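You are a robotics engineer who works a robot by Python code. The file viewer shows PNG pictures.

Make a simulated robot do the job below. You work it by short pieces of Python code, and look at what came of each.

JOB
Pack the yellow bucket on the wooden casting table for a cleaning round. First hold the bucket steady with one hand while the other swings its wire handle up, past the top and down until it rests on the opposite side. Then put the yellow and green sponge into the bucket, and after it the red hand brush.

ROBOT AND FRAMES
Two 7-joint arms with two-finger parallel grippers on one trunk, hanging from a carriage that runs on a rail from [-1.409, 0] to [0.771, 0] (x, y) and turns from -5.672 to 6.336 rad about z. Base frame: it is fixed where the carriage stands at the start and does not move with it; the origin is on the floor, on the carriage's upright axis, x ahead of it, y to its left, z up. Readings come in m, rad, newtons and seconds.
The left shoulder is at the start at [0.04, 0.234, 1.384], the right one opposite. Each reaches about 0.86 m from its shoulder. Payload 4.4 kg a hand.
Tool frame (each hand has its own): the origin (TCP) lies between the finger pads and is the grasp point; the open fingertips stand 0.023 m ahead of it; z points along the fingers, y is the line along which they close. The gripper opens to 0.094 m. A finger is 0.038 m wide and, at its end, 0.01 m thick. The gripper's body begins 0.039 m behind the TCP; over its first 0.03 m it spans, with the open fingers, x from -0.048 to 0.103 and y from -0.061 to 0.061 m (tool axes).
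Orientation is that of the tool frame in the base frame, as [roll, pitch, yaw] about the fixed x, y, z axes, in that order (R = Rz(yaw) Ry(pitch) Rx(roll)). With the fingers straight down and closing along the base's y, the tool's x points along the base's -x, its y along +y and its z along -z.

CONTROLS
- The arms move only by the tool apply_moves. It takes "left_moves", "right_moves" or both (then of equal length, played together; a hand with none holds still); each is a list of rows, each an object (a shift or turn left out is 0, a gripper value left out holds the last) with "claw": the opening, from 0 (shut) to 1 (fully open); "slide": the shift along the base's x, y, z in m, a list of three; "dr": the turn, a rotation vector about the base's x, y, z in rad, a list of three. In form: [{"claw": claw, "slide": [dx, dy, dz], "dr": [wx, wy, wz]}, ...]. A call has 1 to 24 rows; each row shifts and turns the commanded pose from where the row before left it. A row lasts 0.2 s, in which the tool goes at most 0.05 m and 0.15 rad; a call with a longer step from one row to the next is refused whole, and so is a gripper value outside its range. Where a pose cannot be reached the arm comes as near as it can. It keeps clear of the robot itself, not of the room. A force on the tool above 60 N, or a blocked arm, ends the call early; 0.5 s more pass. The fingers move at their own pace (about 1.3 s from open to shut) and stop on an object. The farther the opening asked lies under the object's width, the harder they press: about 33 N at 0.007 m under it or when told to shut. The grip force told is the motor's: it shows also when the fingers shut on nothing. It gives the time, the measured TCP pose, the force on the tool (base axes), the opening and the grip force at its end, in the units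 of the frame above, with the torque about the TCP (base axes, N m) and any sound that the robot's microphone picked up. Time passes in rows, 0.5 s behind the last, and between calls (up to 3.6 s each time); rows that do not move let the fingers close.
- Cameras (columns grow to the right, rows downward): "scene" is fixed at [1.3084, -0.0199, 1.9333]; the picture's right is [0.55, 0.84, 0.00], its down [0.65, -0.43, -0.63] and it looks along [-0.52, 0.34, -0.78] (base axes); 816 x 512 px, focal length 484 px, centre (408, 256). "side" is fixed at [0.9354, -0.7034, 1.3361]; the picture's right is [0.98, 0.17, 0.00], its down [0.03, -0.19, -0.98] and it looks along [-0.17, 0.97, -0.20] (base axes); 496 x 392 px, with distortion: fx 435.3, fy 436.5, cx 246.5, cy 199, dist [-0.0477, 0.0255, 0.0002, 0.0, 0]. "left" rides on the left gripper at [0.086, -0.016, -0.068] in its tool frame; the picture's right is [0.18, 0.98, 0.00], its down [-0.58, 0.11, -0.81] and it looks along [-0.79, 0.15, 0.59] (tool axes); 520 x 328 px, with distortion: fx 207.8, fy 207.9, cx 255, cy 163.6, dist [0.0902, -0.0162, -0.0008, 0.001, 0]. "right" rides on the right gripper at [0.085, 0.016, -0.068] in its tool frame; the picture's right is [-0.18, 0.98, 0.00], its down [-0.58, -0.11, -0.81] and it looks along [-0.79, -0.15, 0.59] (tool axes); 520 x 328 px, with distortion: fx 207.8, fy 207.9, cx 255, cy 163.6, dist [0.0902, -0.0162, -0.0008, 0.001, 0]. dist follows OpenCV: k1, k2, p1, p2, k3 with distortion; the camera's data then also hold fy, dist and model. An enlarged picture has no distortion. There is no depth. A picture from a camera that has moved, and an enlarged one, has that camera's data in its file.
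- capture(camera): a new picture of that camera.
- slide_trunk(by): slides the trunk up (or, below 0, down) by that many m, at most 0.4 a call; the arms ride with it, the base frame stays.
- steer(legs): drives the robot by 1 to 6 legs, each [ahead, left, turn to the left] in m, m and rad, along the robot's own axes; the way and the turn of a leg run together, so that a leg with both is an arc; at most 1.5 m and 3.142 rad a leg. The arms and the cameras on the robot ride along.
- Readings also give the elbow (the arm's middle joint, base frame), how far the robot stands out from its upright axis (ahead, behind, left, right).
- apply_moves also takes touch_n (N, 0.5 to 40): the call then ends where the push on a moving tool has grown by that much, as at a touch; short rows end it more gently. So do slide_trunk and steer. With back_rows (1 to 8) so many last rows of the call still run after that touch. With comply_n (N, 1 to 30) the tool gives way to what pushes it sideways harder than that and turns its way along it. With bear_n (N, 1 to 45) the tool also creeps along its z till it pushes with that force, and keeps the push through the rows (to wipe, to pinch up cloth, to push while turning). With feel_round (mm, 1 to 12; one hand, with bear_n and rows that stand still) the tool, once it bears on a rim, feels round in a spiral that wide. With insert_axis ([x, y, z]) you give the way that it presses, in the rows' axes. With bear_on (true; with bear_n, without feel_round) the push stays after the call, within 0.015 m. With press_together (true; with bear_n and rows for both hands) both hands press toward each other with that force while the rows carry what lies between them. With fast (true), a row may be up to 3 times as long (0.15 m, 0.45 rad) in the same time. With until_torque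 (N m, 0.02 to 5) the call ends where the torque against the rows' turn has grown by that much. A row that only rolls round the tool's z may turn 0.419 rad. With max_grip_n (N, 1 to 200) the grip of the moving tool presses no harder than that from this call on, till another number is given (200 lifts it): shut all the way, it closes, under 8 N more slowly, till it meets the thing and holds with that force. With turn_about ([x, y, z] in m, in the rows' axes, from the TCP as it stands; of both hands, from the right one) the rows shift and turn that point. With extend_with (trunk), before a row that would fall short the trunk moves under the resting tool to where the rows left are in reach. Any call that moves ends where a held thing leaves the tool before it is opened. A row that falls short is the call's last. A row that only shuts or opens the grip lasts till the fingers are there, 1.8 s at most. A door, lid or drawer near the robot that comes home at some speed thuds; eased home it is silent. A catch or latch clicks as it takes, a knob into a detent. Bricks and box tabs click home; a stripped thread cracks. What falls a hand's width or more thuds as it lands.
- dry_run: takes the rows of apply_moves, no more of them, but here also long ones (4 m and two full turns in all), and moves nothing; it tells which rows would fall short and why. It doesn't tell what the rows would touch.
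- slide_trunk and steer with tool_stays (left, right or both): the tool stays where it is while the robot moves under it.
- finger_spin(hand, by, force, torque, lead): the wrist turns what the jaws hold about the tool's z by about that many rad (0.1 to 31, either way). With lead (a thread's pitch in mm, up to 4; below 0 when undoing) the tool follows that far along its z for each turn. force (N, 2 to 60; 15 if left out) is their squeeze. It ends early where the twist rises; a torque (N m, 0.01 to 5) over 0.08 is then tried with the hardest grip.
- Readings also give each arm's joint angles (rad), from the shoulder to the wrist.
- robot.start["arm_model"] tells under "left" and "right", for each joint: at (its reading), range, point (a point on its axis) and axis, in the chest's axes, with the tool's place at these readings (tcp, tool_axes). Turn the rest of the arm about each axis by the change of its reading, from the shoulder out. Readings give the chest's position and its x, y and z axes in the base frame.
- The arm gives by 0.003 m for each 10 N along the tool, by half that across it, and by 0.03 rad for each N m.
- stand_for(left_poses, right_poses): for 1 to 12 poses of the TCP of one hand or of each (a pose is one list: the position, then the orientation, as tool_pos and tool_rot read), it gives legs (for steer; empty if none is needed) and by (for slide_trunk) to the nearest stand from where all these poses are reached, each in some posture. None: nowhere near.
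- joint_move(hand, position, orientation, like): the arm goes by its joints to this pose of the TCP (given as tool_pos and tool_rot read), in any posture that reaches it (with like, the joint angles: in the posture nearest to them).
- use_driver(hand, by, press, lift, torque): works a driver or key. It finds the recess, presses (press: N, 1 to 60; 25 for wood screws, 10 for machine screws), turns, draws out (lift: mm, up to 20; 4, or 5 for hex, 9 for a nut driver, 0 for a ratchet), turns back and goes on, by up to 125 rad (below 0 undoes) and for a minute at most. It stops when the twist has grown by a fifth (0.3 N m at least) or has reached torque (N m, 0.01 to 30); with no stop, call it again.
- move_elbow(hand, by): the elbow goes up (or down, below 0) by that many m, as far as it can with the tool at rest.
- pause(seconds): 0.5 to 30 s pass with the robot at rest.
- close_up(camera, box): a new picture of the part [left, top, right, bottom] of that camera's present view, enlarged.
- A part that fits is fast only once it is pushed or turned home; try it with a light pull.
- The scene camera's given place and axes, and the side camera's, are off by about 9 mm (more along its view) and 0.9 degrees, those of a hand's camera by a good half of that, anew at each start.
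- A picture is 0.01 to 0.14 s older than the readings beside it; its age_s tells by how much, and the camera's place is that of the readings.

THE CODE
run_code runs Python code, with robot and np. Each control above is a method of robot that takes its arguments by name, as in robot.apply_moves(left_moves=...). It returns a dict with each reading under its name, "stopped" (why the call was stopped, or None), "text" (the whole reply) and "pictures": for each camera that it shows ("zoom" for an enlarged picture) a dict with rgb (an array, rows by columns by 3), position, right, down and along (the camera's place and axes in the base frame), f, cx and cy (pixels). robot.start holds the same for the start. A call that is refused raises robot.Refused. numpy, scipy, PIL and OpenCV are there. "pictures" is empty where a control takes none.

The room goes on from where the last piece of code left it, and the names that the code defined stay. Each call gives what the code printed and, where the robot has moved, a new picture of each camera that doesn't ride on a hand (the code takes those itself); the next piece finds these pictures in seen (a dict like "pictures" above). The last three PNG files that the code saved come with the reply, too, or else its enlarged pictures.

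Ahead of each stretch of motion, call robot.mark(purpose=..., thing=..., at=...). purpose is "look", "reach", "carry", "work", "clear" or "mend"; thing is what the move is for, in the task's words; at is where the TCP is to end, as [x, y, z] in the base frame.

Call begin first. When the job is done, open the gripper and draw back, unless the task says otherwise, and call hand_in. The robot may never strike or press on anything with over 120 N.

Request:
begin()

```text
The code runs in /workdir/runs/start0.
time_s: 0.0
left_tool_pos: [0.3551, 0.4472, 1.372]
left_tool_rot: [3.141, 0.0, -3.141]
left_wrist_force: [-0.2, -0.2, -0.4]
left_wrist_torque: [-0.02, -0.04, -0.01]
left_width: 0.094
left_grip_force: 0.0
left_joint angles: [0.079, 1.887, 0.159, 2.087, 1.962, -1.614, 0.538]
left_elbow: [0.0604, 0.5875, 1.5049]
right_tool_pos: [0.6202, -0.0084, 1.3463]
right_tool_rot: [3.139, 0.002, -3.141]
right_wrist_force: [-0.6, 1.2, -0.9]
right_wrist_torque: [-0.02, 0.02, 0.0]
right_width: 0.0937
right_grip_force: 0.0
right_joint angles: [1.67, 0.117, -1.349, 1.061, -1.597, 1.822, -2.189]
right_elbow: [0.4122, -0.2492, 1.4282]
trunk travel left (down, up): [-0.521, 0.249]
robot x, y, heading: [0.0001, 0.0003, 0.001]
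stands out: [0.675, 0.094, 0.669, 0.326]
chest position: [-0.0014, 0.0002, 1.3837]
chest axes: [[1.0, 0.0, 0.0], [0.0, 1.0, 0.0], [0.0, 0.0, 1.0]]
at 0 s; pictures: scene, side
```

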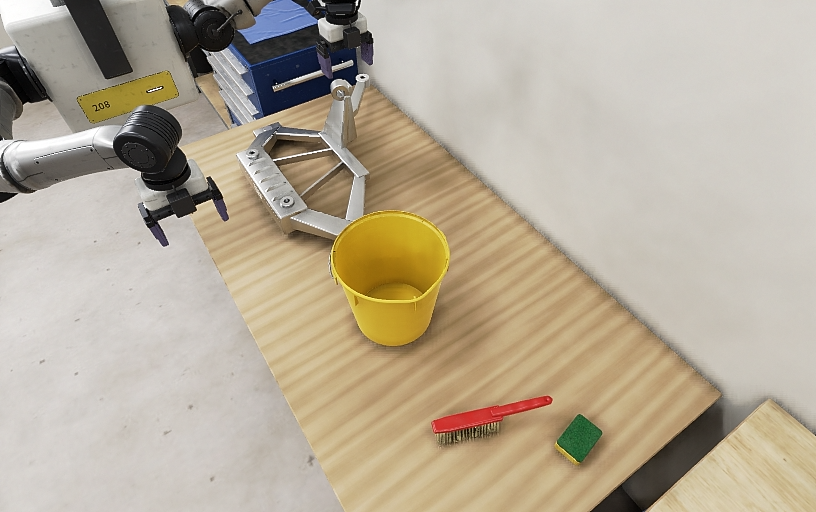

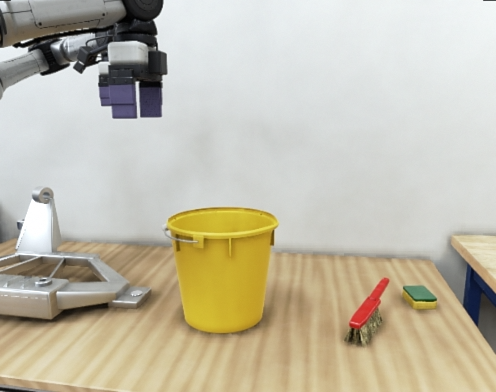

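```python
from PIL import Image
import pprint
print(robot.start.keys())
pprint.pprint(robot.start['arm_model'])
for k,v in robot.start['pictures'].items():
    print(k,{a:b for a,b in v.items() if a!='rgb'})
def sv(p,n): Image.fromarray(np.asarray(p['rgb']).astype(np.uint8)).save(n)
z1=robot.close_up(camera='scene',box=[310,190,470,360])['pictures']['zoom']; sv(z1,'z1.png')
z2=robot.close_up(camera='side',box=[150,190,300,345])['pictures']['zoom']; sv(z2,'z2.png')
print({a:b for a,b in z1.items() if a!='rgb'},z1['rgb'].shape)
print({a:b for a,b in z2.items() if a!='rgb'},z2['rgb'].shape)
```

```text
dict_keys(['stopped', 'text', 'time_s', 'left_tool_pos', 'left_tool_rot', 'left_wrist_force', 'left_wrist_torque', 'left_width', 'left_grip_force', 'left_joint angles', 'left_elbow', 'right_tool_pos', 'right_tool_rot', 'right_wrist_force', 'right_wrist_torque', 'right_width', 'right_grip_force', 'right_joint angles', 'right_elbow', 'trunk travel left (down, up)', 'robot x, y, heading', 'stands out', 'chest position', 'chest axes', 'pictures', 'arm_model'])
{'left': {'at': [0.07767,
                 1.88653,
                 0.15882,
                 2.08724,
                 1.96245,
                 -1.61495,
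                 0.53809],
          'axis': [[0.0, -1.0, 0.0],
                   [0.997, 0.0, 0.0777],
                   [0.0241, -0.9506, -0.3095],
                   [0.2307, 0.3065, -0.9235],
                   [-0.8578, 0.5121, -0.0443],
                   [-0.5126, -0.8586, 0.0002],
                   [0.0, 0.0003, 1.0]],
          'point': [[0.04, 0.1614, 0.0],
                    [0.04, 0.2343, 0.0],
                    [0.0373, 0.3411, 0.0348],
                    [0.0614, 0.5888, 0.123],
                    [0.1651, 0.5606, 0.1395],
                    [0.355, 0.4472, 0.1493],
                    [0.355, 0.4472, 0.0943]],
          'range': [[-1.15192, 2.96706],
                    [-0.40143, 2.56563],
                    [-2.56563, 2.56563],
                    [0.03491, 2.51327],
                    [-2.86234, 2.86234],
                    [-2.00713, 2.00713],
                    [-3.00197, 3.00197]],
          'slides': [False, False, False, False, False, False, False],
          'tcp': [0.355, 0.4472, -0.0127],
          'tool_axes': [[-1.0, 0.0002, 0.0],
                        [0.0002, 1.0, -0.0003],
                        [0.0, -0.0003, -1.0]]},
 'right': {'at': [1.66993,
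                  0.11659,
                  -1.34949,
                  1.06203,
                  -1.59767,
                  1.82177,
                  -2.18864],
           'axis': [[0.0, -1.0, 0.0],
                    [0.099, 0.0, -0.9951],
                    [0.9883, -0.1163, 0.0983],
                    [-0.122, -0.218, 0.9683],
                    [0.561, 0.7896, 0.2485],
                    [-0.8152, 0.5792, 0.0],
                    [0.0, 0.0, -1.0]],
           'point': [[0.04, -0.1614, 0.0],
                     [0.04, -0.2344, 0.0],
                     [0.151, -0.2474, 0.0111],
                     [0.413, -0.2476, 0.044],
                     [0.497, -0.1833, 0.0691],
                     [0.6212, -0.0085, 0.1241],
                     [0.6212, -0.0085, 0.0691]],
           'range': [[-1.15192, 2.96706],
                     [-0.40143, 2.56563],
                     [-2.56563, 2.56563],
                     [0.03491, 2.51327],
                     [-2.86234, 2.86234],
                     [-2.00713, 2.00713],
                     [-3.00197, 3.00197]],
           'slides': [False, False, False, False, False, False, False],
           'tcp': [0.6212, -0.0085, -0.0379],
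           'tool_axes': [[-1.0, -0.0001, 0.0],
                         [-0.0001, 1.0, 0.0],
                         [0.0, 0.0, -1.0]]}}
scene {'position': array([ 1.3084, -0.0199,  1.9333]), 'right': array([0.5488, 0.8359, 0.    ]), 'down': array([ 0.652 , -0.428 , -0.6259]), 'along': array([-0.5232,  0.3435, -0.7799]), 'f': 483.5, 'cx': 408.0, 'cy': 256.0, 'age_s': 0.042}
right {'position': array([0.5353, 0.0084, 1.4153]), 'right': array([ 0.1845,  0.9828, -0.0016]), 'down': array([ 0.5805, -0.1076,  0.8071]), 'along': array([ 0.793 , -0.1499, -0.5904]), 'f': 207.8, 'cx': 255.0, 'cy': 163.6, 'fy': 207.9, 'dist': array([ 0.0902, -0.0162, -0.0008,  0.001 ,  0.    ]), 'model': 'radial', 'age_s': 0.032}
left {'position': array([0.2704, 0.4317, 1.4389]), 'right': array([-0.1853,  0.9827, -0.0013]), 'down': array([0.5801, 0.1104, 0.8071]), 'along': array([ 0.7933,  0.1488, -0.5904]), 'f': 207.8, 'cx': 255.0, 'cy': 163.6, 'fy': 207.9, 'dist': array([ 0.0902, -0.0162, -0.0008,  0.001 ,  0.    ]), 'model': 'radial', 'age_s': 0.029}
side {'position': array([ 0.9354, -0.7034,  1.3361]), 'right': array([0.985 , 0.1723, 0.    ]), 'down': array([ 0.0337, -0.1924, -0.9807]), 'along': array([-0.169 ,  0.9661, -0.1954]), 'f': 435.3, 'cx': 246.5, 'cy': 199.0, 'fy': 436.5, 'dist': array([-0.0477,  0.0255,  0.0002,  0.    ,  0.    ]), 'model': 'radial', 'age_s': 0.046}
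{'position': array([ 1.3084, -0.0199,  1.9333]), 'right': array([0.5488, 0.8359, 0.    ]), 'down': array([ 0.652 , -0.428 , -0.6259]), 'along': array([-0.5232,  0.3435, -0.7799]), 'f': 1456.2, 'cx': 462.2, 'cy': 198.8, 'age_s': 0.042} (512, 816, 3)
{'position': array([ 0.9354, -0.7034,  1.3361]), 'right': array([0.985 , 0.1723, 0.    ]), 'down': array([ 0.0337, -0.1924, -0.9807]), 'along': array([-0.169 ,  0.9661, -0.1954]), 'f': 1084.6, 'cx': 301.9, 'cy': 22.4, 'age_s': 0.046} (388, 496, 3)
at 0 s; pictures: z1.png, z2.png
```

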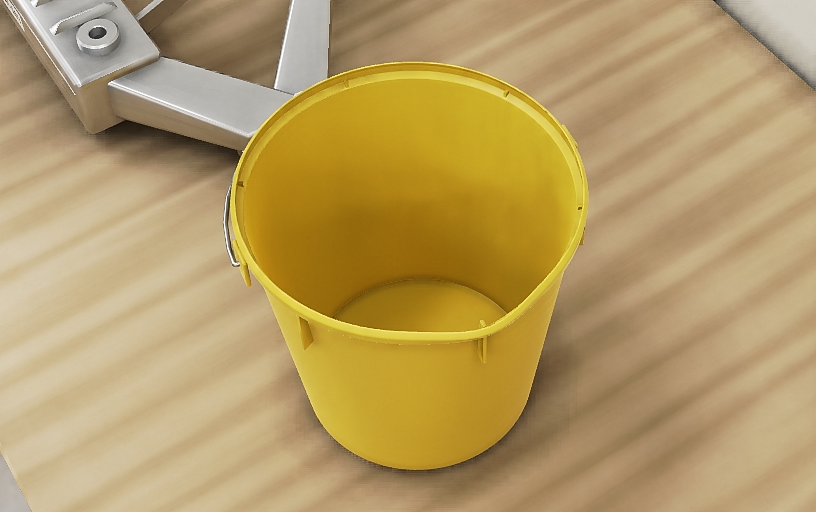

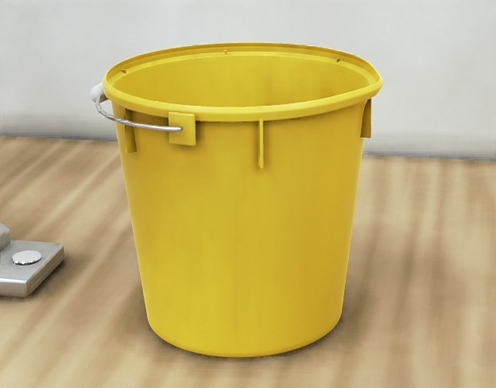

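```python
L0=robot.capture(camera='left')['pictures']['left']; R0=robot.capture(camera='right')['pictures']['right']
def big(p,n,s=2):
    im=Image.fromarray(np.asarray(p['rgb']).astype(np.uint8)); im.resize((im.width*s,im.height*s),Image.LANCZOS).save(n)
big(L0,'l.png');big(R0,'r.png')
z3=robot.close_up(camera='side',box=[155,200,235,262])['pictures']['zoom']; big(z3,'z3.png')
```

```text
at 0 s; pictures: l.png, r.png, z3.png
```

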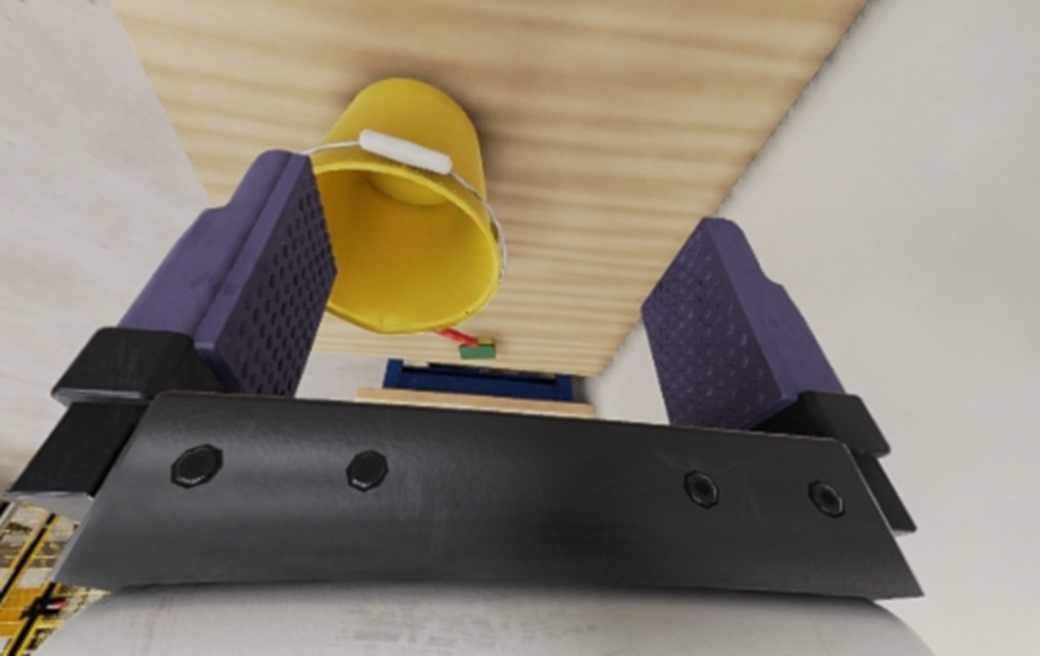

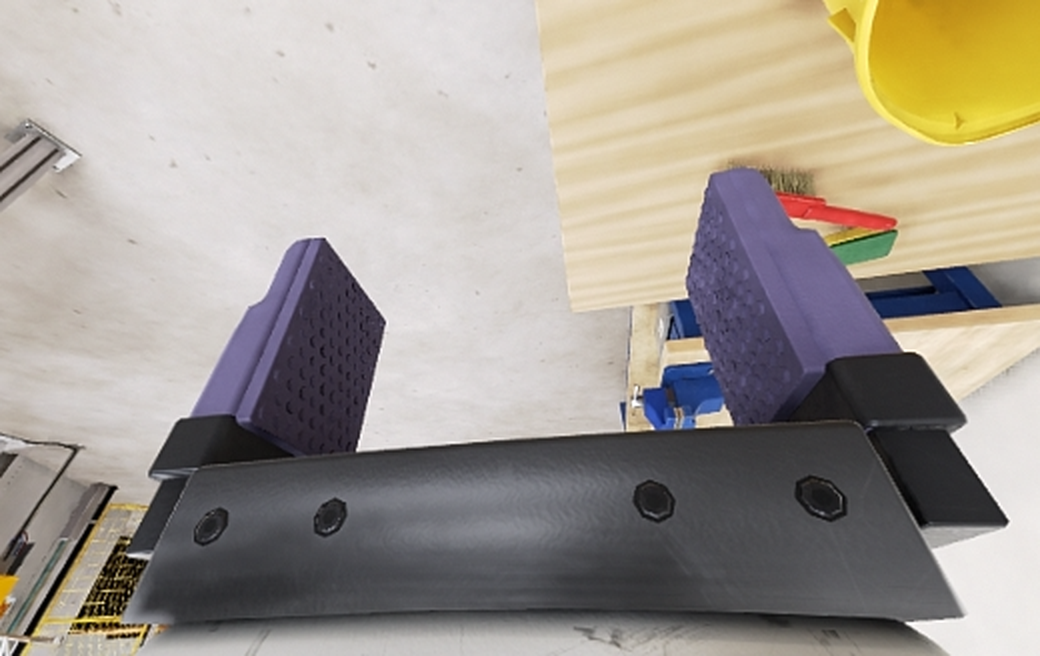

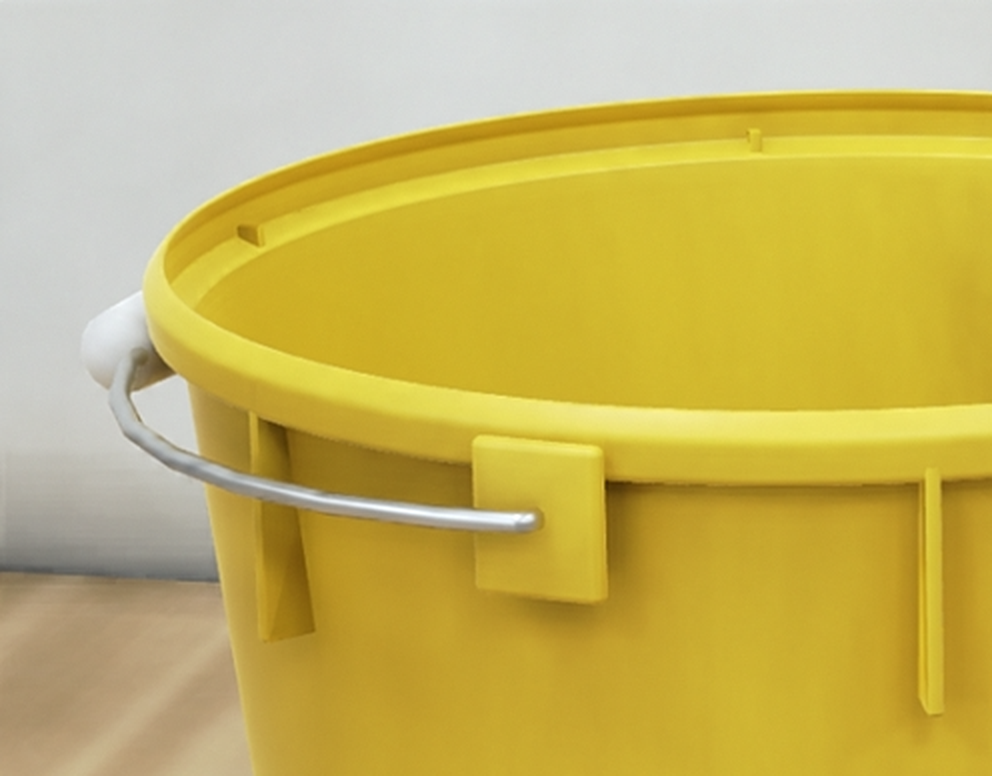

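```python
import cv2
from scipy.spatial.transform import Rotation as Rot
from scipy.optimize import least_squares
def K(p): return np.array([[p['f'],0,p['cx']],[0,p.get('fy',p['f']),p['cy']],[0,0,1.]])
def RC(p): return np.array([p['right'],p['down'],p['along']])
def ray(p,u,v):
    d=np.array(p.get('dist',np.zeros(5)),float)
    x=cv2.undistortPoints(np.array([[[u,v]]],float),K(p),d)[0,0]
    r=RC(p).T@np.array([x[0],x[1],1]); return np.array(p['position']),r/np.linalg.norm(r)
def proj(p,X):
    X=np.atleast_2d(np.array(X,float)); c=(X-p['position'])@RC(p).T
    uv,_=cv2.projectPoints(c.reshape(-1,1,3),np.zeros(3),np.zeros(3),K(p),np.array(p.get('dist',np.zeros(5)),float))
    return uv.reshape(-1,2)
def tri(*obs):
    A=np.zeros((3,3));b=np.zeros(3);rs=[ray(*o) for o in obs]
    for o,r in rs:
        M=np.eye(3)-np.outer(r,r);A+=M;b+=M@o
    X=np.linalg.solve(A,b)
    return X,[round(float(np.linalg.norm(np.cross(X-o,r))),4) for o,r in rs]
def onz(p,u,v,z):
    o,r=ray(p,u,v);return o+r*(z-o[2])/r[2]
np.set_printoptions(precision=4,suppress=True)
zl=robot.close_up(camera='left',box=[140,30,280,175])['pictures']['zoom']; big(zl,'zl.png')
z4=robot.close_up(camera='scene',box=[320,203,460,313])['pictures']['zoom']; big(z4,'z4.png',2)
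z5=robot.close_up(camera='side',box=[158,195,286,270])['pictures']['zoom']; big(z5,'z5.png',2)
print(zl['rgb'].shape,z4['rgb'].shape,z5['rgb'].shape)
```

```text
(327, 520, 3) (512, 816, 3) (388, 496, 3)
at 0 s; pictures: zl.png, z4.png, z5.png
```

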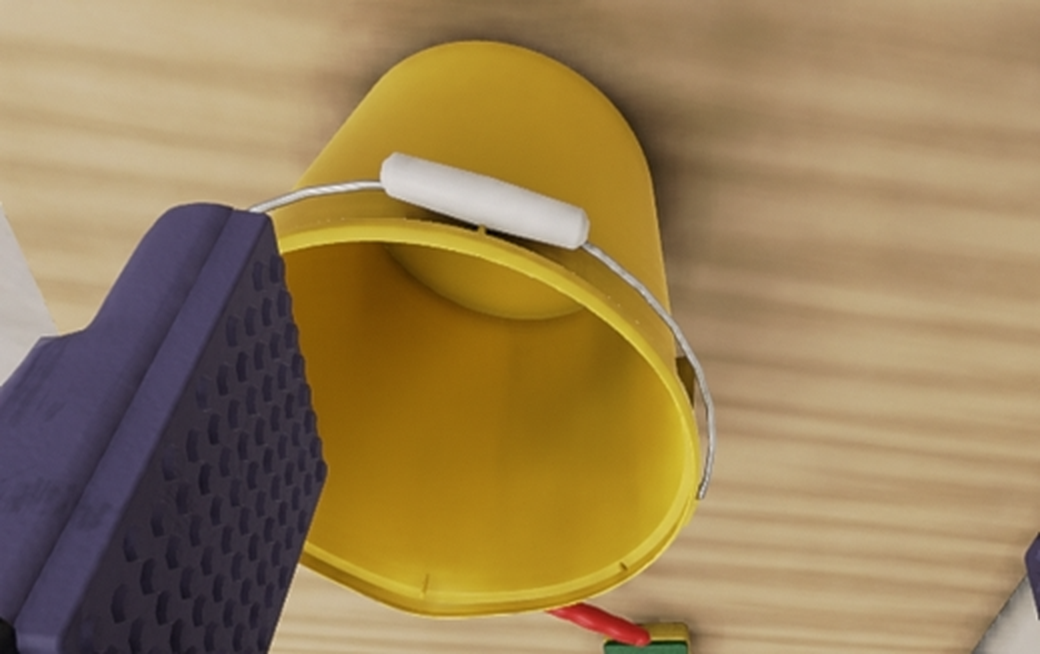

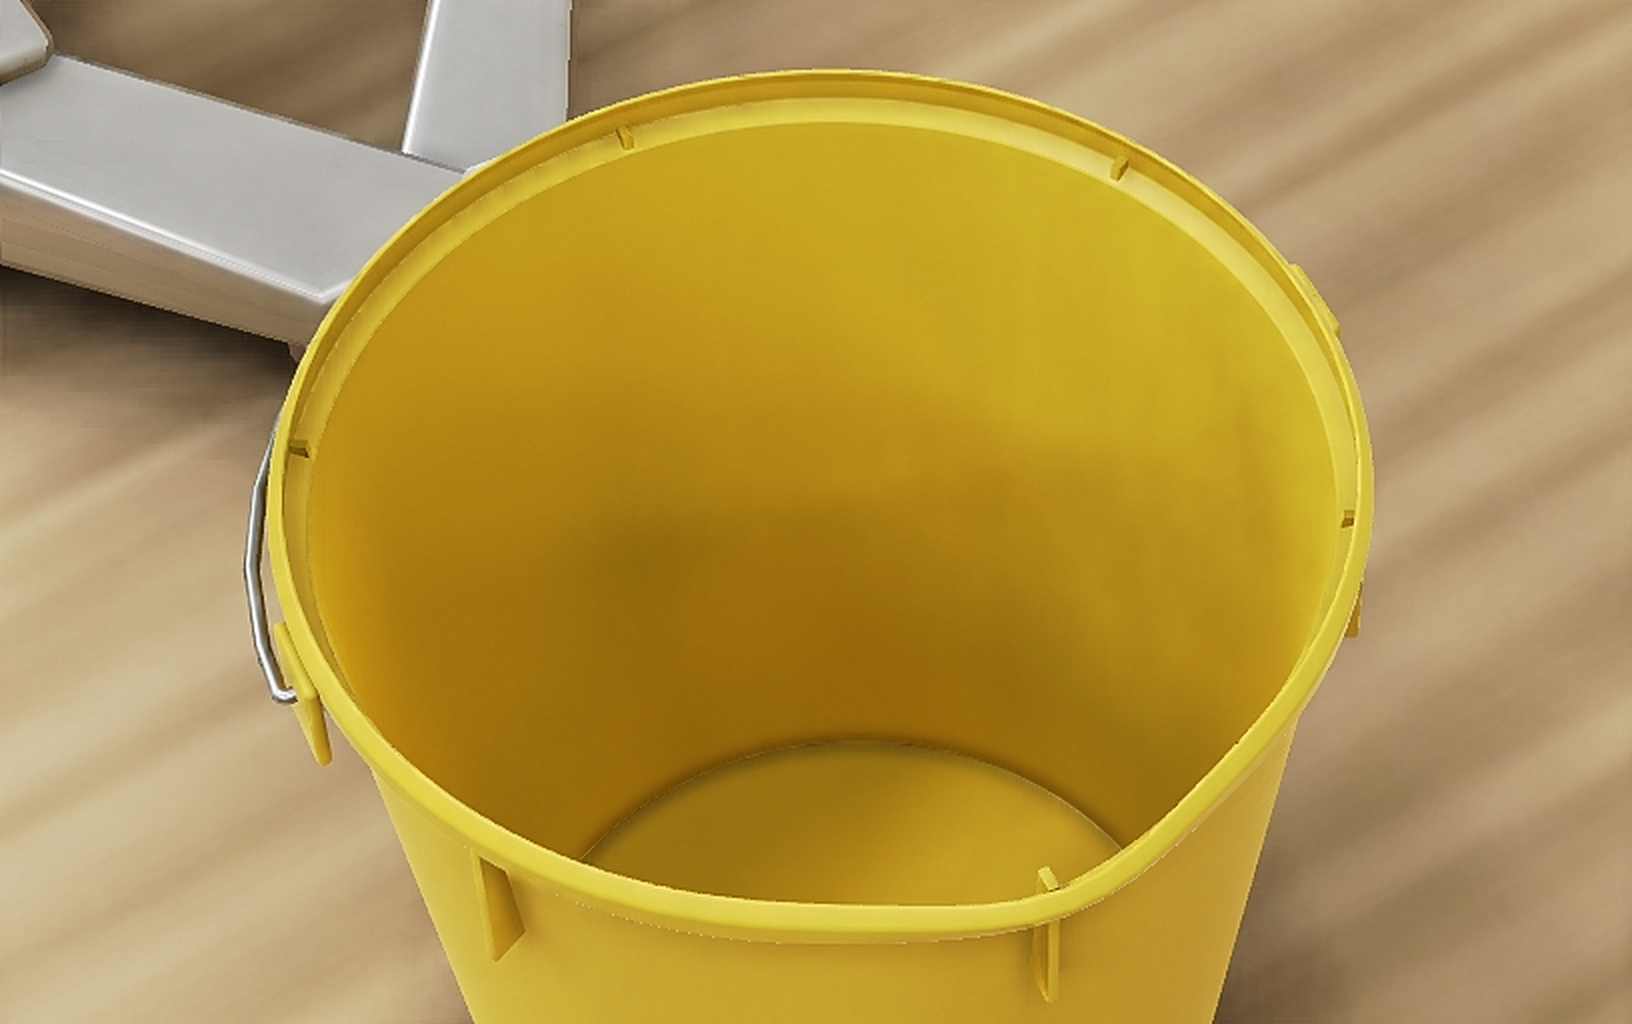

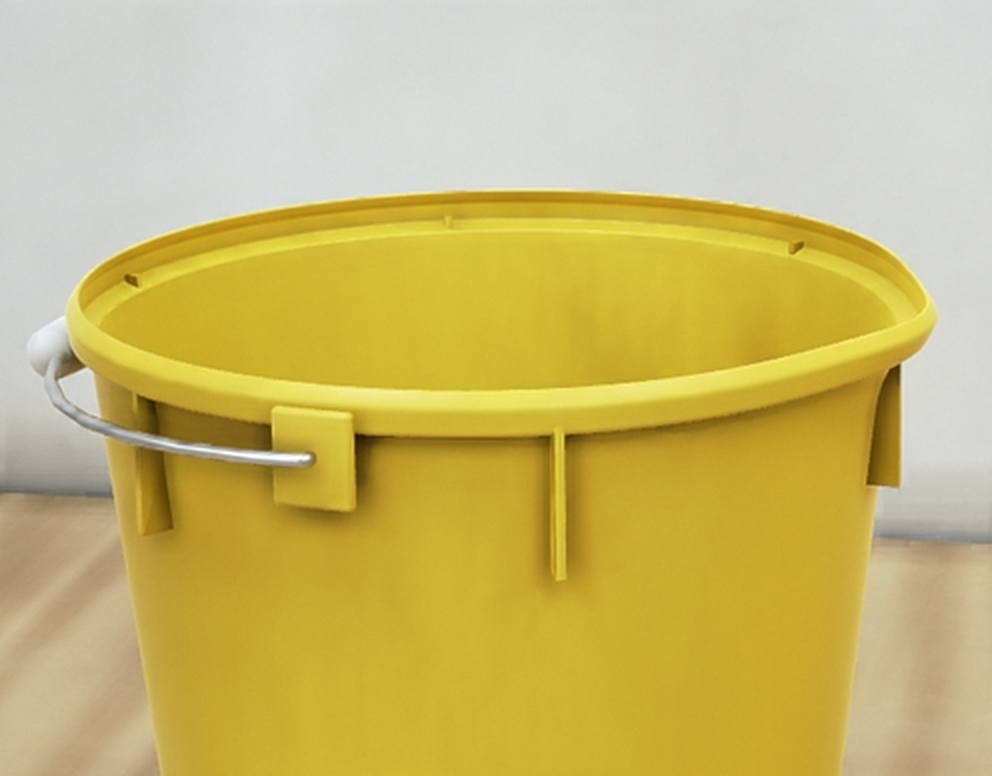

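```python
def h(p,u,v,s=2): return (p,(u+.5)/s-.5,(v+.5)/s-.5)
pts={'piv':[h(z4,293,696),h(z5,311,459)],'rib1':[h(z4,497,960),h(z5,561,579)],'ribS':[h(z4,1051,1000),h(z5,897,486)],
'A':[h(z4,627,138),h(z5,133,279)],'B':[h(z4,1120,167),h(z5,448,220)],'C':[h(z4,1347,518),h(z5,796,246),h(zl,624,567)],
'g0':[h(zl,385,176),h(z5,48,351)]}
for k,o in pts.items(): print(k,*tri(*o))
z6=robot.close_up(camera='scene',box=[420,375,620,485])['pictures']['zoom']; big(z6,'z6.png',2)
z7=robot.close_up(camera='side',box=[335,265,450,355])['pictures']['zoom']; big(z7,'z7.png',2)
zr=robot.close_up(camera='right',box=[340,0,520,150])['pictures']['zoom']; big(zr,'zr.png',2)
```

```text
piv [0.6725 0.1942 1.0519] [0.0042, 0.0042]
rib1 [0.7432 0.2075 1.0153] [0.0046, 0.0046]
ribS [0.8282 0.3128 1.0164] [0.0034, 0.0034]
A [0.5651 0.3517 1.0621] [0.0045, 0.0045]
B [0.648  0.4545 1.0634] [0.0034, 0.0034]
C [0.7704 0.4517 1.0528] [0.0109, 0.0088, 0.0083]
g0 [0.5318 0.3311 1.0405] [0.0065, 0.0065]
at 0 s; pictures: z6.png, z7.png, zr.png
```

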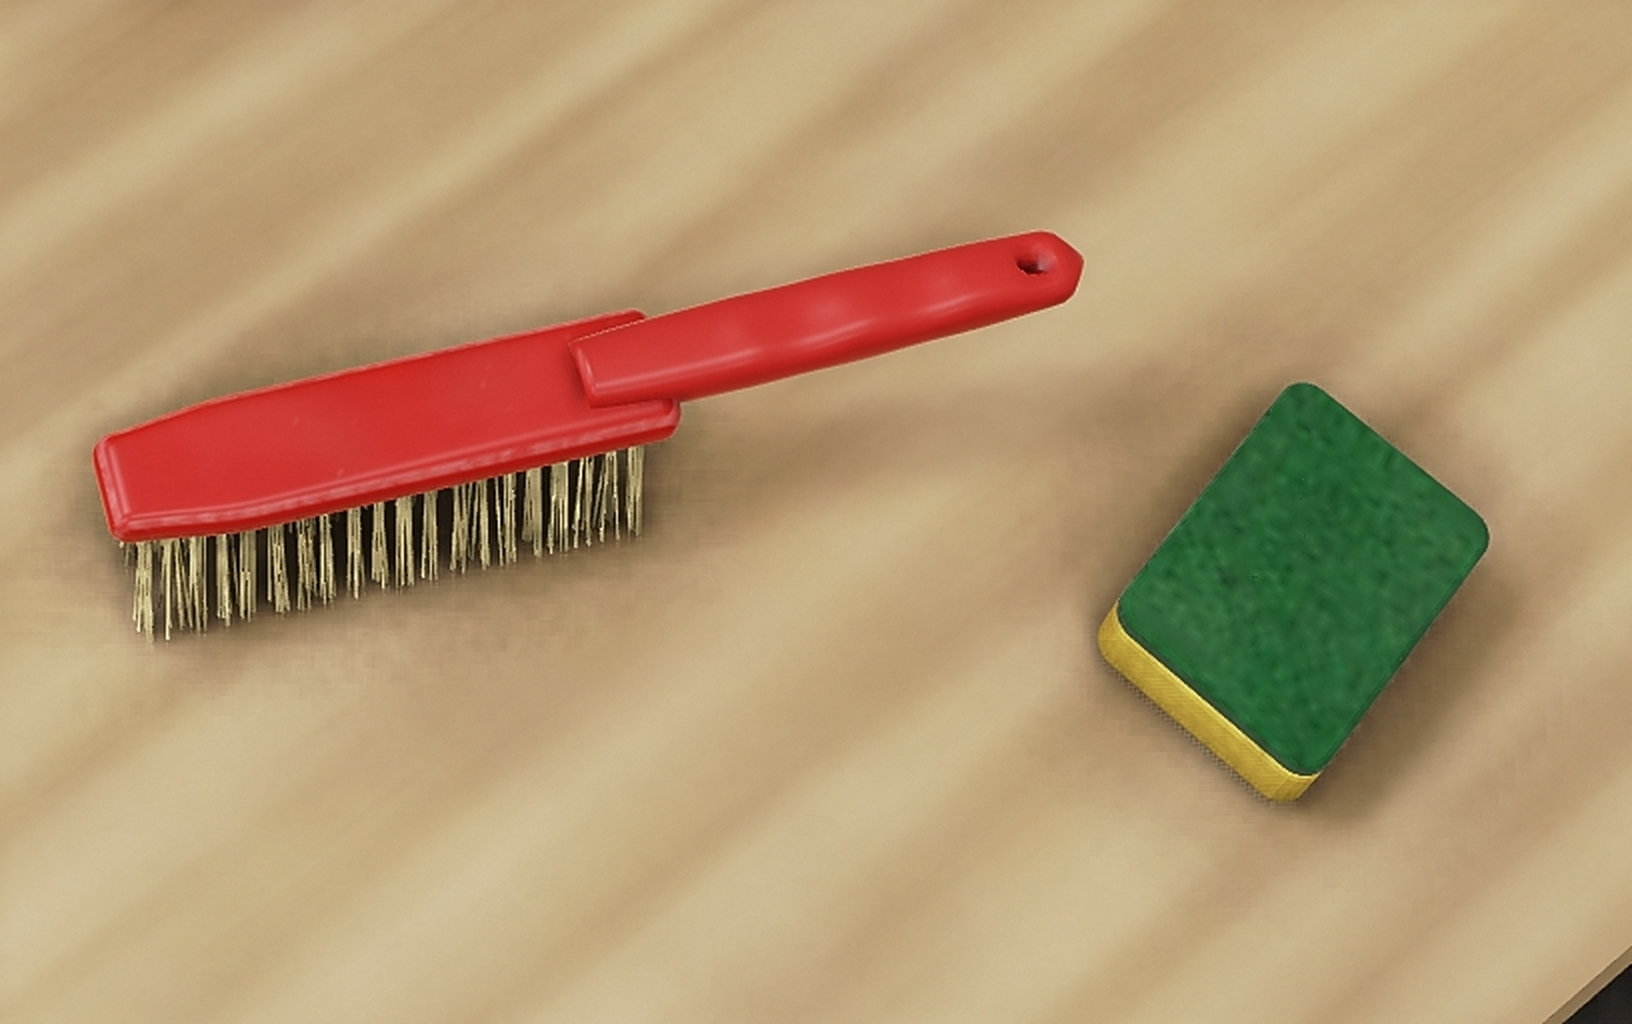

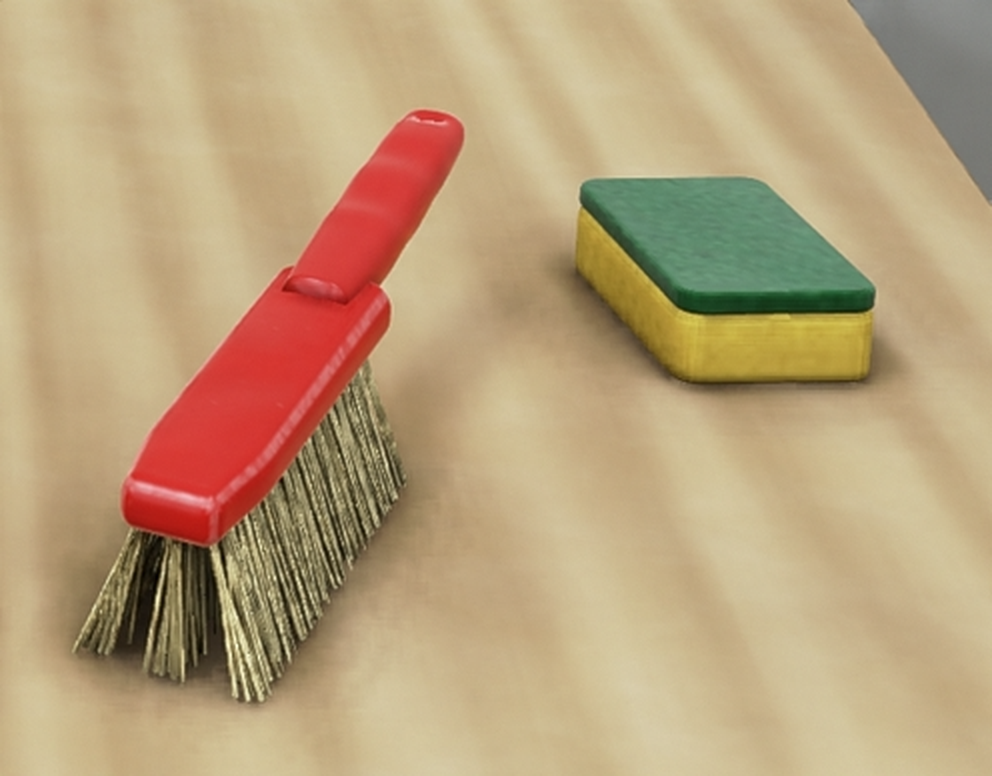

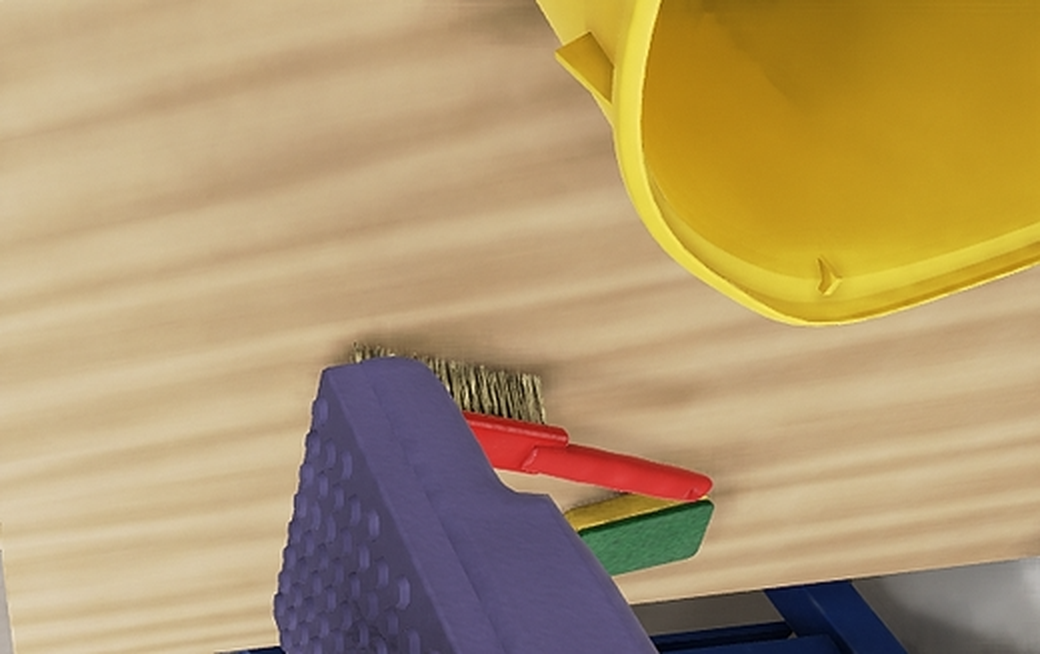

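```python
from PIL import ImageDraw
st=robot.start
def TR(s,hand): return np.array(s[hand+'_tool_pos']),Rot.from_euler('xyz',s[hand+'_tool_rot']).as_matrix()
def tips(s,hand):
    t,R=TR(s,hand);w=s[hand+'_width']/2
    return np.array([t+R@np.array([sx*0.019,sy*(w+k),0.023]) for sy in(-1,1) for sx in (-1,1) for k in (0,.01)])
def ov(p,n,X,s=2,r=3,lab=True):
    im=Image.fromarray(np.asarray(p['rgb']).astype(np.uint8)); im=im.resize((im.width*s,im.height*s),Image.LANCZOS);d=ImageDraw.Draw(im)
    for i,(u,v) in enumerate((proj(p,X)+.5)*s-.5):
        if abs(u)<1e4 and abs(v)<1e4:
            d.ellipse([u-r,v-r,u+r,v+r],outline=(255,0,0))
            if lab:d.text((u+4,v),str(i),fill=(255,0,0))
    im.save(n)
f1=robot.close_up(camera='scene',box=[125,170,245,255])['pictures']['zoom']; ov(f1,'f1.png',tips(st,'right'))
f2=robot.close_up(camera='scene',box=[295,15,395,90])['pictures']['zoom']; ov(f2,'f2.png',tips(st,'left'))
f3=robot.close_up(camera='side',box=[90,60,175,127])['pictures']['zoom']; ov(f3,'f3.png',np.r_[tips(st,'right'),tips(st,'left')])
```

```text
at 0 s; pictures: f1.png, f2.png, f3.png
```

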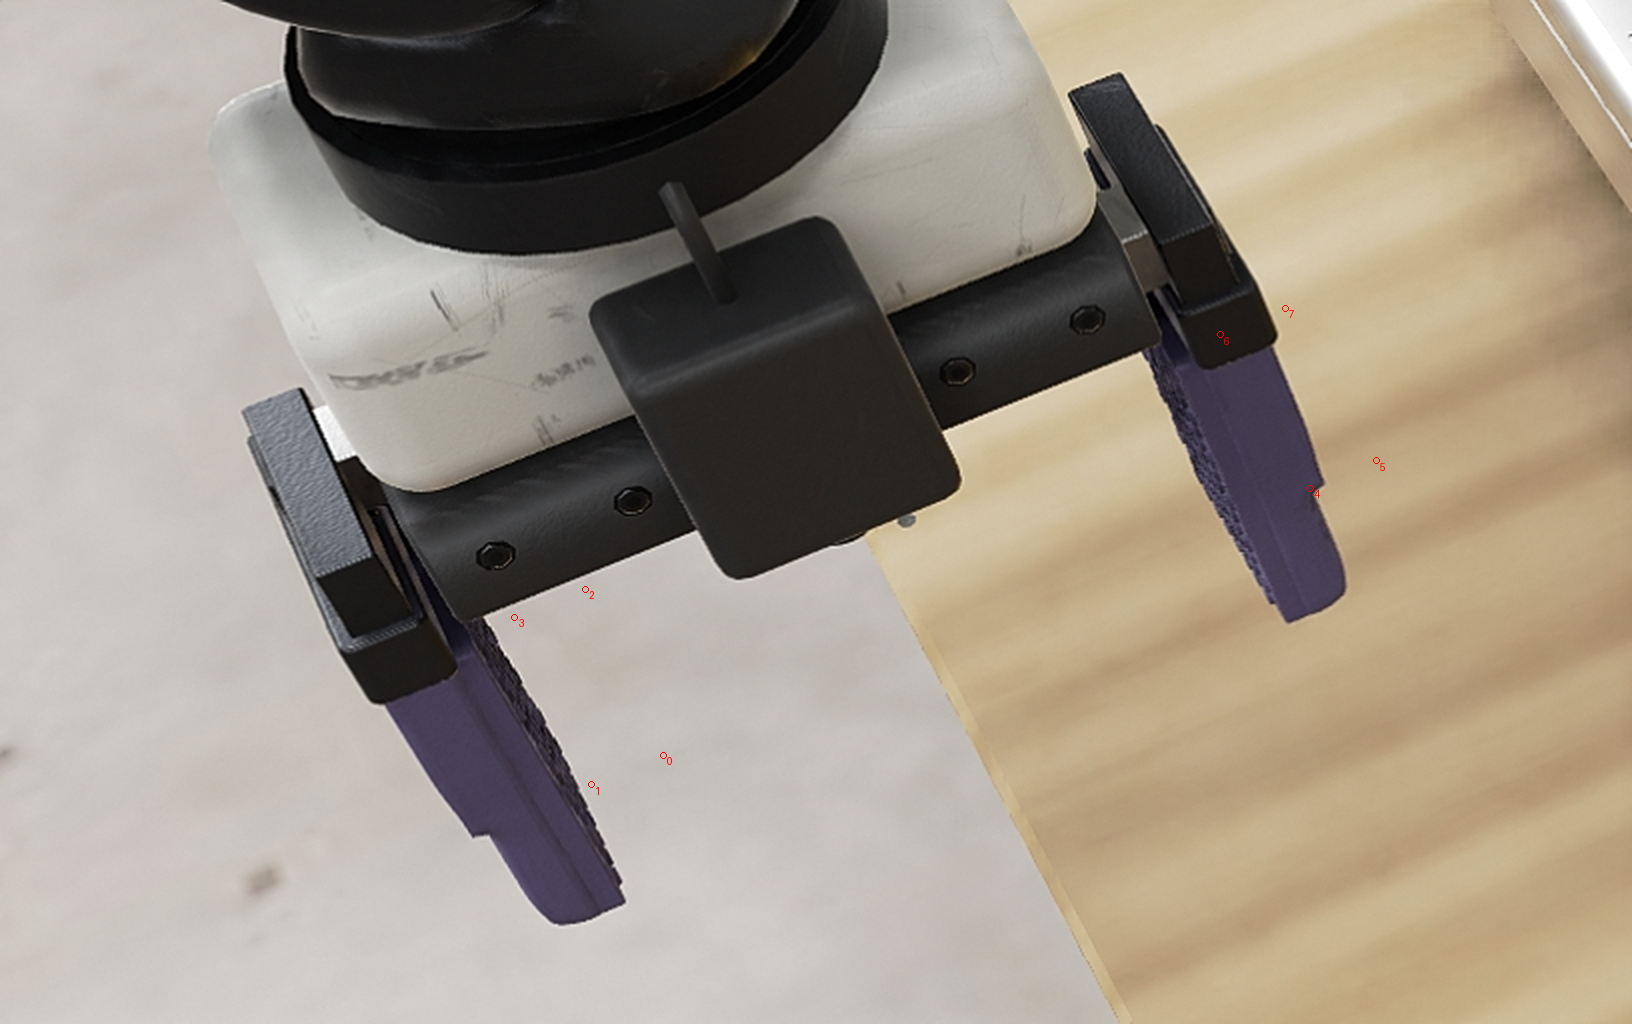

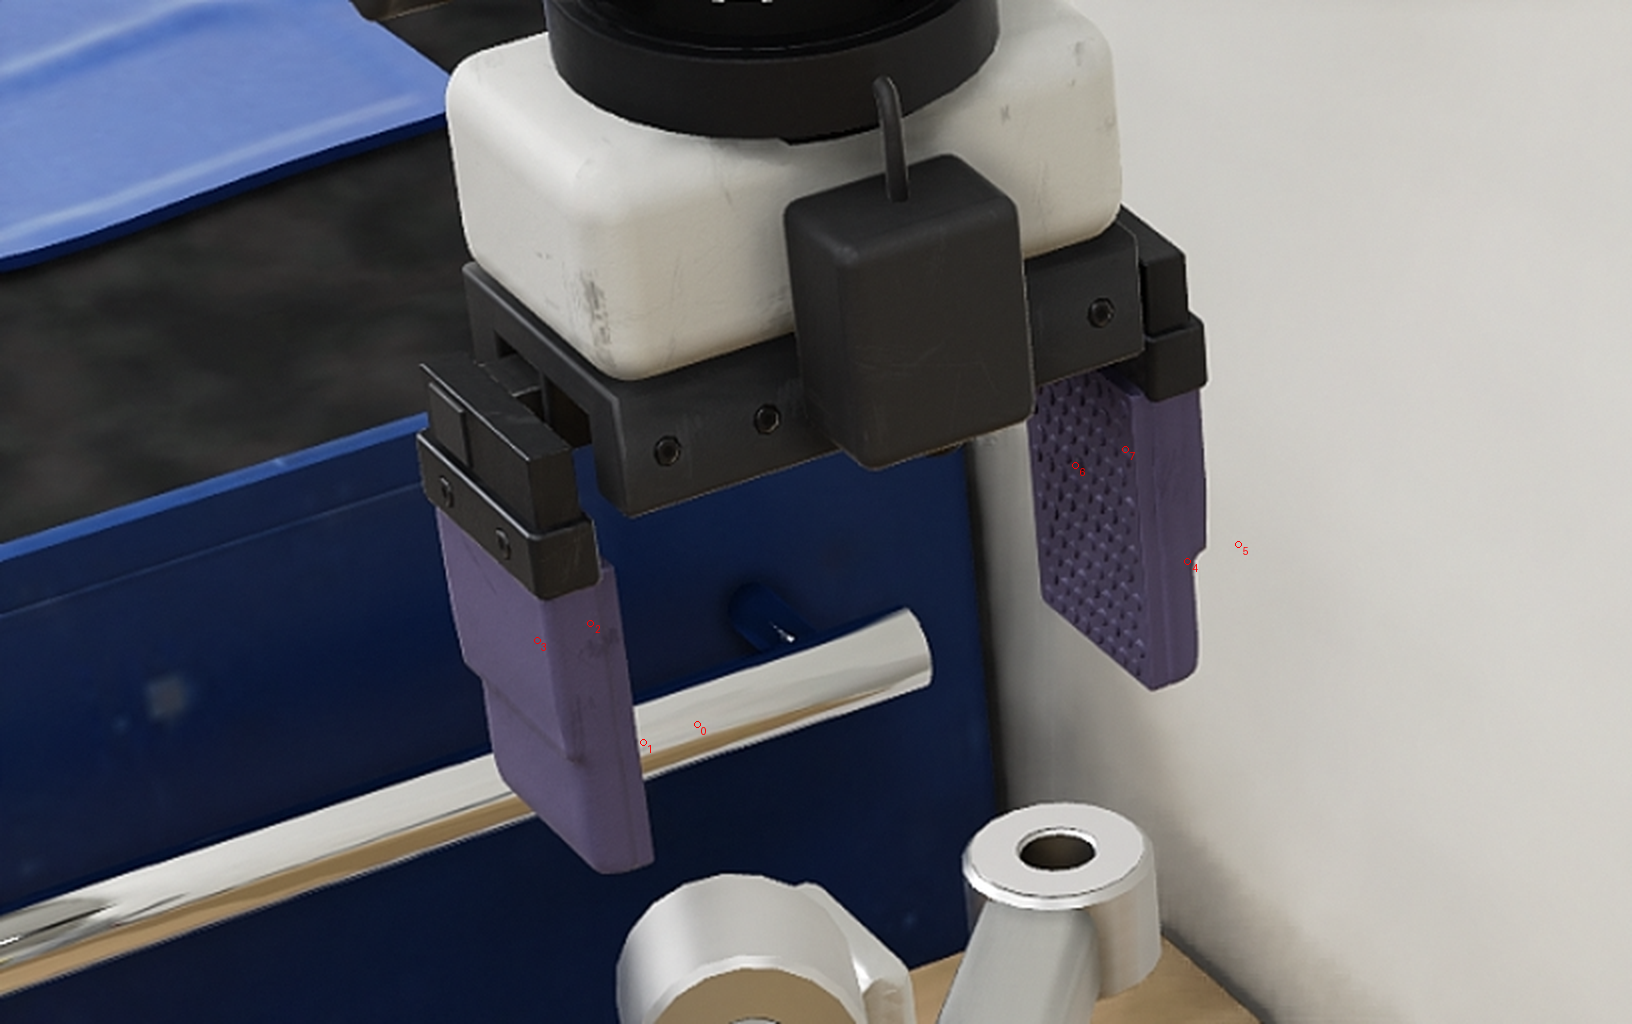

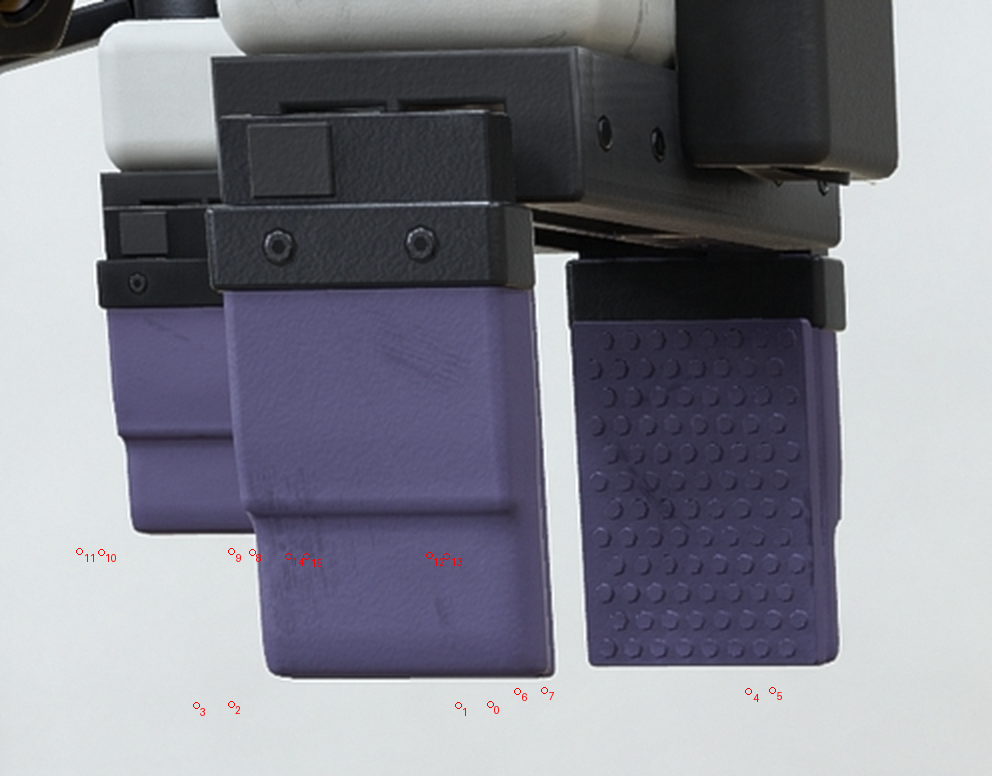

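```python
cams=['scene','side','left','right']
def cor(p,c):
    q=dict(p);R=RC(p);R2=Rot.from_rotvec(c[:3]).as_matrix()@R
    q['right'],q['down'],q['along']=R2;q['position']=np.array(p['position'])+R.T@c[3:];return q
OBS=[];KN=[]
def ob(name,cam,p,u,v,s=2,sig=3): OBS.append((name,cam,p,(u+.5)/s-.5,(v+.5)/s-.5,sig/s))
def kn(state,hand,i,cam,p,u,v,s=2,sig=4): KN.append((state,hand,i,cam,p,(u+.5)/s-.5,(v+.5)/s-.5,sig/s))
for a in [('right',0,'scene',f1,625,903),('right',4,'scene',f1,1286,622),('right',0,'side',f3,553,675),('right',4,'side',f3,816,665),('right',6,'side',f3,590,665),
 ('left',0,'scene',f2,654,861),('left',4,'scene',f2,1151,690),('left',6,'scene',f2,1042,598),('left',3,'side',f3,132,533),('right',3,'side',f3,268,677),
 ('left',2,'left',L0,308,156),('left',0,'left',L0,337,268),('left',6,'left',L0,703,219),('left',4,'left',L0,642,310),
 ('right',2,'right',R0,324,238),('right',0,'right',R0,385,320),('right',6,'right',R0,710,174),('right',4,'right',R0,686,287)]: kn(st,*a)
for a in [('piv','scene',z4,293,696),('piv','side',z5,311,459),('rib1','scene',z4,497,960),('rib1','side',z5,561,579),('rib1','right',zr,556,53),
('ribS','scene',z4,1051,1000),('ribS','side',z5,897,486),('A','scene',z4,627,138),('A','side',z5,133,279),('B','scene',z4,1120,167),('B','side',z5,448,220),
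('C','scene',z4,1347,518),('C','side',z5,796,246),('C','left',zl,624,567),
('S','scene',z4,1043,868),('S','right',zr,822,258),('S','left',zl,428,575),
('hole','scene',z6,1035,260),('hole','side',z7,428,118),('hole','right',zr,694,493),
('hb','scene',z6,580,370),('hb','side',z7,318,285),('hb','right',zr,528,466,2,6),
('bn1','scene',z6,122,522,2,6),('bn1','side',z7,213,498,2,6),('bn2','scene',z6,103,443,2,6),('bn2','side',z7,130,480,2,6),
('s1','scene',z6,1120,612,2,6),('s1','side',z7,683,292,2,6),('s2','scene',z6,1310,769,2,6),('s2','side',z7,872,291,2,6),('s3','scene',z6,1488,535,2,6),('s3','side',z7,757,179,2,6),('s4','scene',z6,1300,383,2,6),('s4','side',z7,585,181,2,6),('s4','right',zr,712,505,2,6),
('s2b','scene',z6,1285,803,2,6),('s2b','side',z7,866,380,2,6)]: ob(*a)
def BA():
    names=sorted({o[0] for o in OBS})
    X0=[tri(*[o[2:5] for o in OBS if o[0]==n])[0] for n in names]
    def res(x):
        C={c:x[6*i:6*i+6] for i,c in enumerate(cams)};g=x[24:27];X=dict(zip(names,x[27:].reshape(-1,3)));r=[]
        for c in cams:
            k=1 if c in('scene','side') else .6
            r+=list(C[c]/(k*np.array([.011,.011,.011,.006,.006,.01])))
        r+=list(g/0.001)
        for s,hand,i,cam,p,u,v,sg in KN:
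            t,R=TR(s,hand);w=s[hand+'_width']/2;sy=(-1,1)[i//4];sx=(-1,1)[i//2%2];k=(0,.01)[i%2]
            P=t+R@np.array([sx*(.019+g[0]),sy*(w+k+g[1]),.023+g[2]])
            r+=list((proj(cor(p,C[cam]),P)[0]-[u,v])/sg)
        for n,cam,p,u,v,sg in OBS: r+=list((proj(cor(p,C[cam]),X[n])[0]-[u,v])/sg)
        return np.array(r)
    s=least_squares(res,np.r_[np.zeros(27),np.ravel(X0)],loss='soft_l1',x_scale=.01)
    cov=np.linalg.inv(s.jac.T@s.jac);sd=np.sqrt(np.diag(cov))
    C={c:s.x[6*i:6*i+6] for i,c in enumerate(cams)};X=dict(zip(names,s.x[27:].reshape(-1,3)))
    print(C,s.x[24:27]);print(np.round(s.fun,1))
    for i,n in enumerate(names):print(n,X[n],sd[27+3*i:30+3*i])
    return C,X
C,X=BA()
```

```text
{'scene': array([-0.0099, -0.002 , -0.0073,  0.0014, -0.0097,  0.0012]), 'side': array([ 0.0019,  0.006 , -0.0012, -0.0073,  0.0016,  0.0066]), 'left': array([-0.0031,  0.0042, -0.    ,  0.0011,  0.0011,  0.0057]), 'right': array([ 0.0001,  0.0037, -0.0074, -0.0017, -0.0045,  0.0053])} [-0.0006  0.001  -0.0002]
[-0.9 -0.2 -0.7  0.2 -1.6  0.1  0.2  0.5 -0.1 -1.2  0.3  0.7 -0.5  0.6
 -0.   0.3  0.3  0.9  0.   0.6 -1.1 -0.5 -1.2  0.9 -0.6  1.  -0.2  0.1
 -0.2  0.2  0.1  0.3  0.1 -0.2 -0.2  0.  -0.1 -0.3  0.   0.1  0.1  0.1
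  0.1  0.2 -0.2 -0.5  0.   0.4 -0.2 -0.2  0.6  0.3  0.2 -0.3 -0.3  0.1
 -0.2  0.2  0.1 -0.3  0.1 -0.4 -0.9  0.   0.  -0.  -0.  -0.2 -0.8  0.3
  0.6 -0.   0.3 -0.  -0.1  0.1  0.1 -0.3 -0.5  0.6  0.4 -0.1 -0.1  0.1
  0.1  0.4  0.1 -0.2 -0.2 -0.7 -0.4 -0.6  1.1  4.8  0.2  0.3  0.1  0.2
 -0.1 -0.1 -0.  -0.6  0.   0.3  0.7 -0.8 -0.4 -0.7 -0.7  0.   0.1 -0.1
 -0.  -0.  -0.   0.   0.  -0.1 -0.5  0.6  0.2 -0.  -0.   0.   0.  -0.
 -0.1  0.2  0.1  0.2 -0.1 -0.3  0.  -0.6  0.2  0.   0.1 -0.1 -0. ]
A [0.5399 0.3739 1.0545] [0.0019 0.0018 0.0022]
B [0.6245 0.4783 1.0554] [0.0018 0.0022 0.0024]
C [0.7573 0.4561 1.0563] [0.0016 0.0022 0.0024]
S [0.7995 0.334  1.0494] [0.0017 0.002  0.0027]
bn1 [1.0179 0.2432 0.861 ] [0.0027 0.0029 0.0041]
bn2 [0.9969 0.2518 0.8599] [0.0027 0.0029 0.0041]
hb [1.0568 0.3711 0.8687] [0.0026 0.0031 0.004 ]
hole [1.1043 0.4951 0.8758] [0.0026 0.0038 0.0043]
piv [0.6506 0.2113 1.0452] [0.0015 0.0014 0.002 ]
rib1 [0.7224 0.2244 1.0077] [0.0015 0.0016 0.0023]
ribS [0.8091 0.3307 1.0085] [0.0017 0.002  0.0026]
s1 [1.1824 0.4636 0.8342] [0.0032 0.0046 0.0054]
s2 [1.2413 0.476  0.834 ] [0.0034 0.0048 0.0056]
s2b [1.2421 0.4774 0.8028] [0.0035 0.0048 0.0058]
s3 [1.2245 0.563  0.835 ] [0.0033 0.0054 0.0058]
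s4 [1.1653 0.552  0.8347] [0.0031 0.005  0.0054]
at 0 s; pictures: none, as the robot has not moved
```

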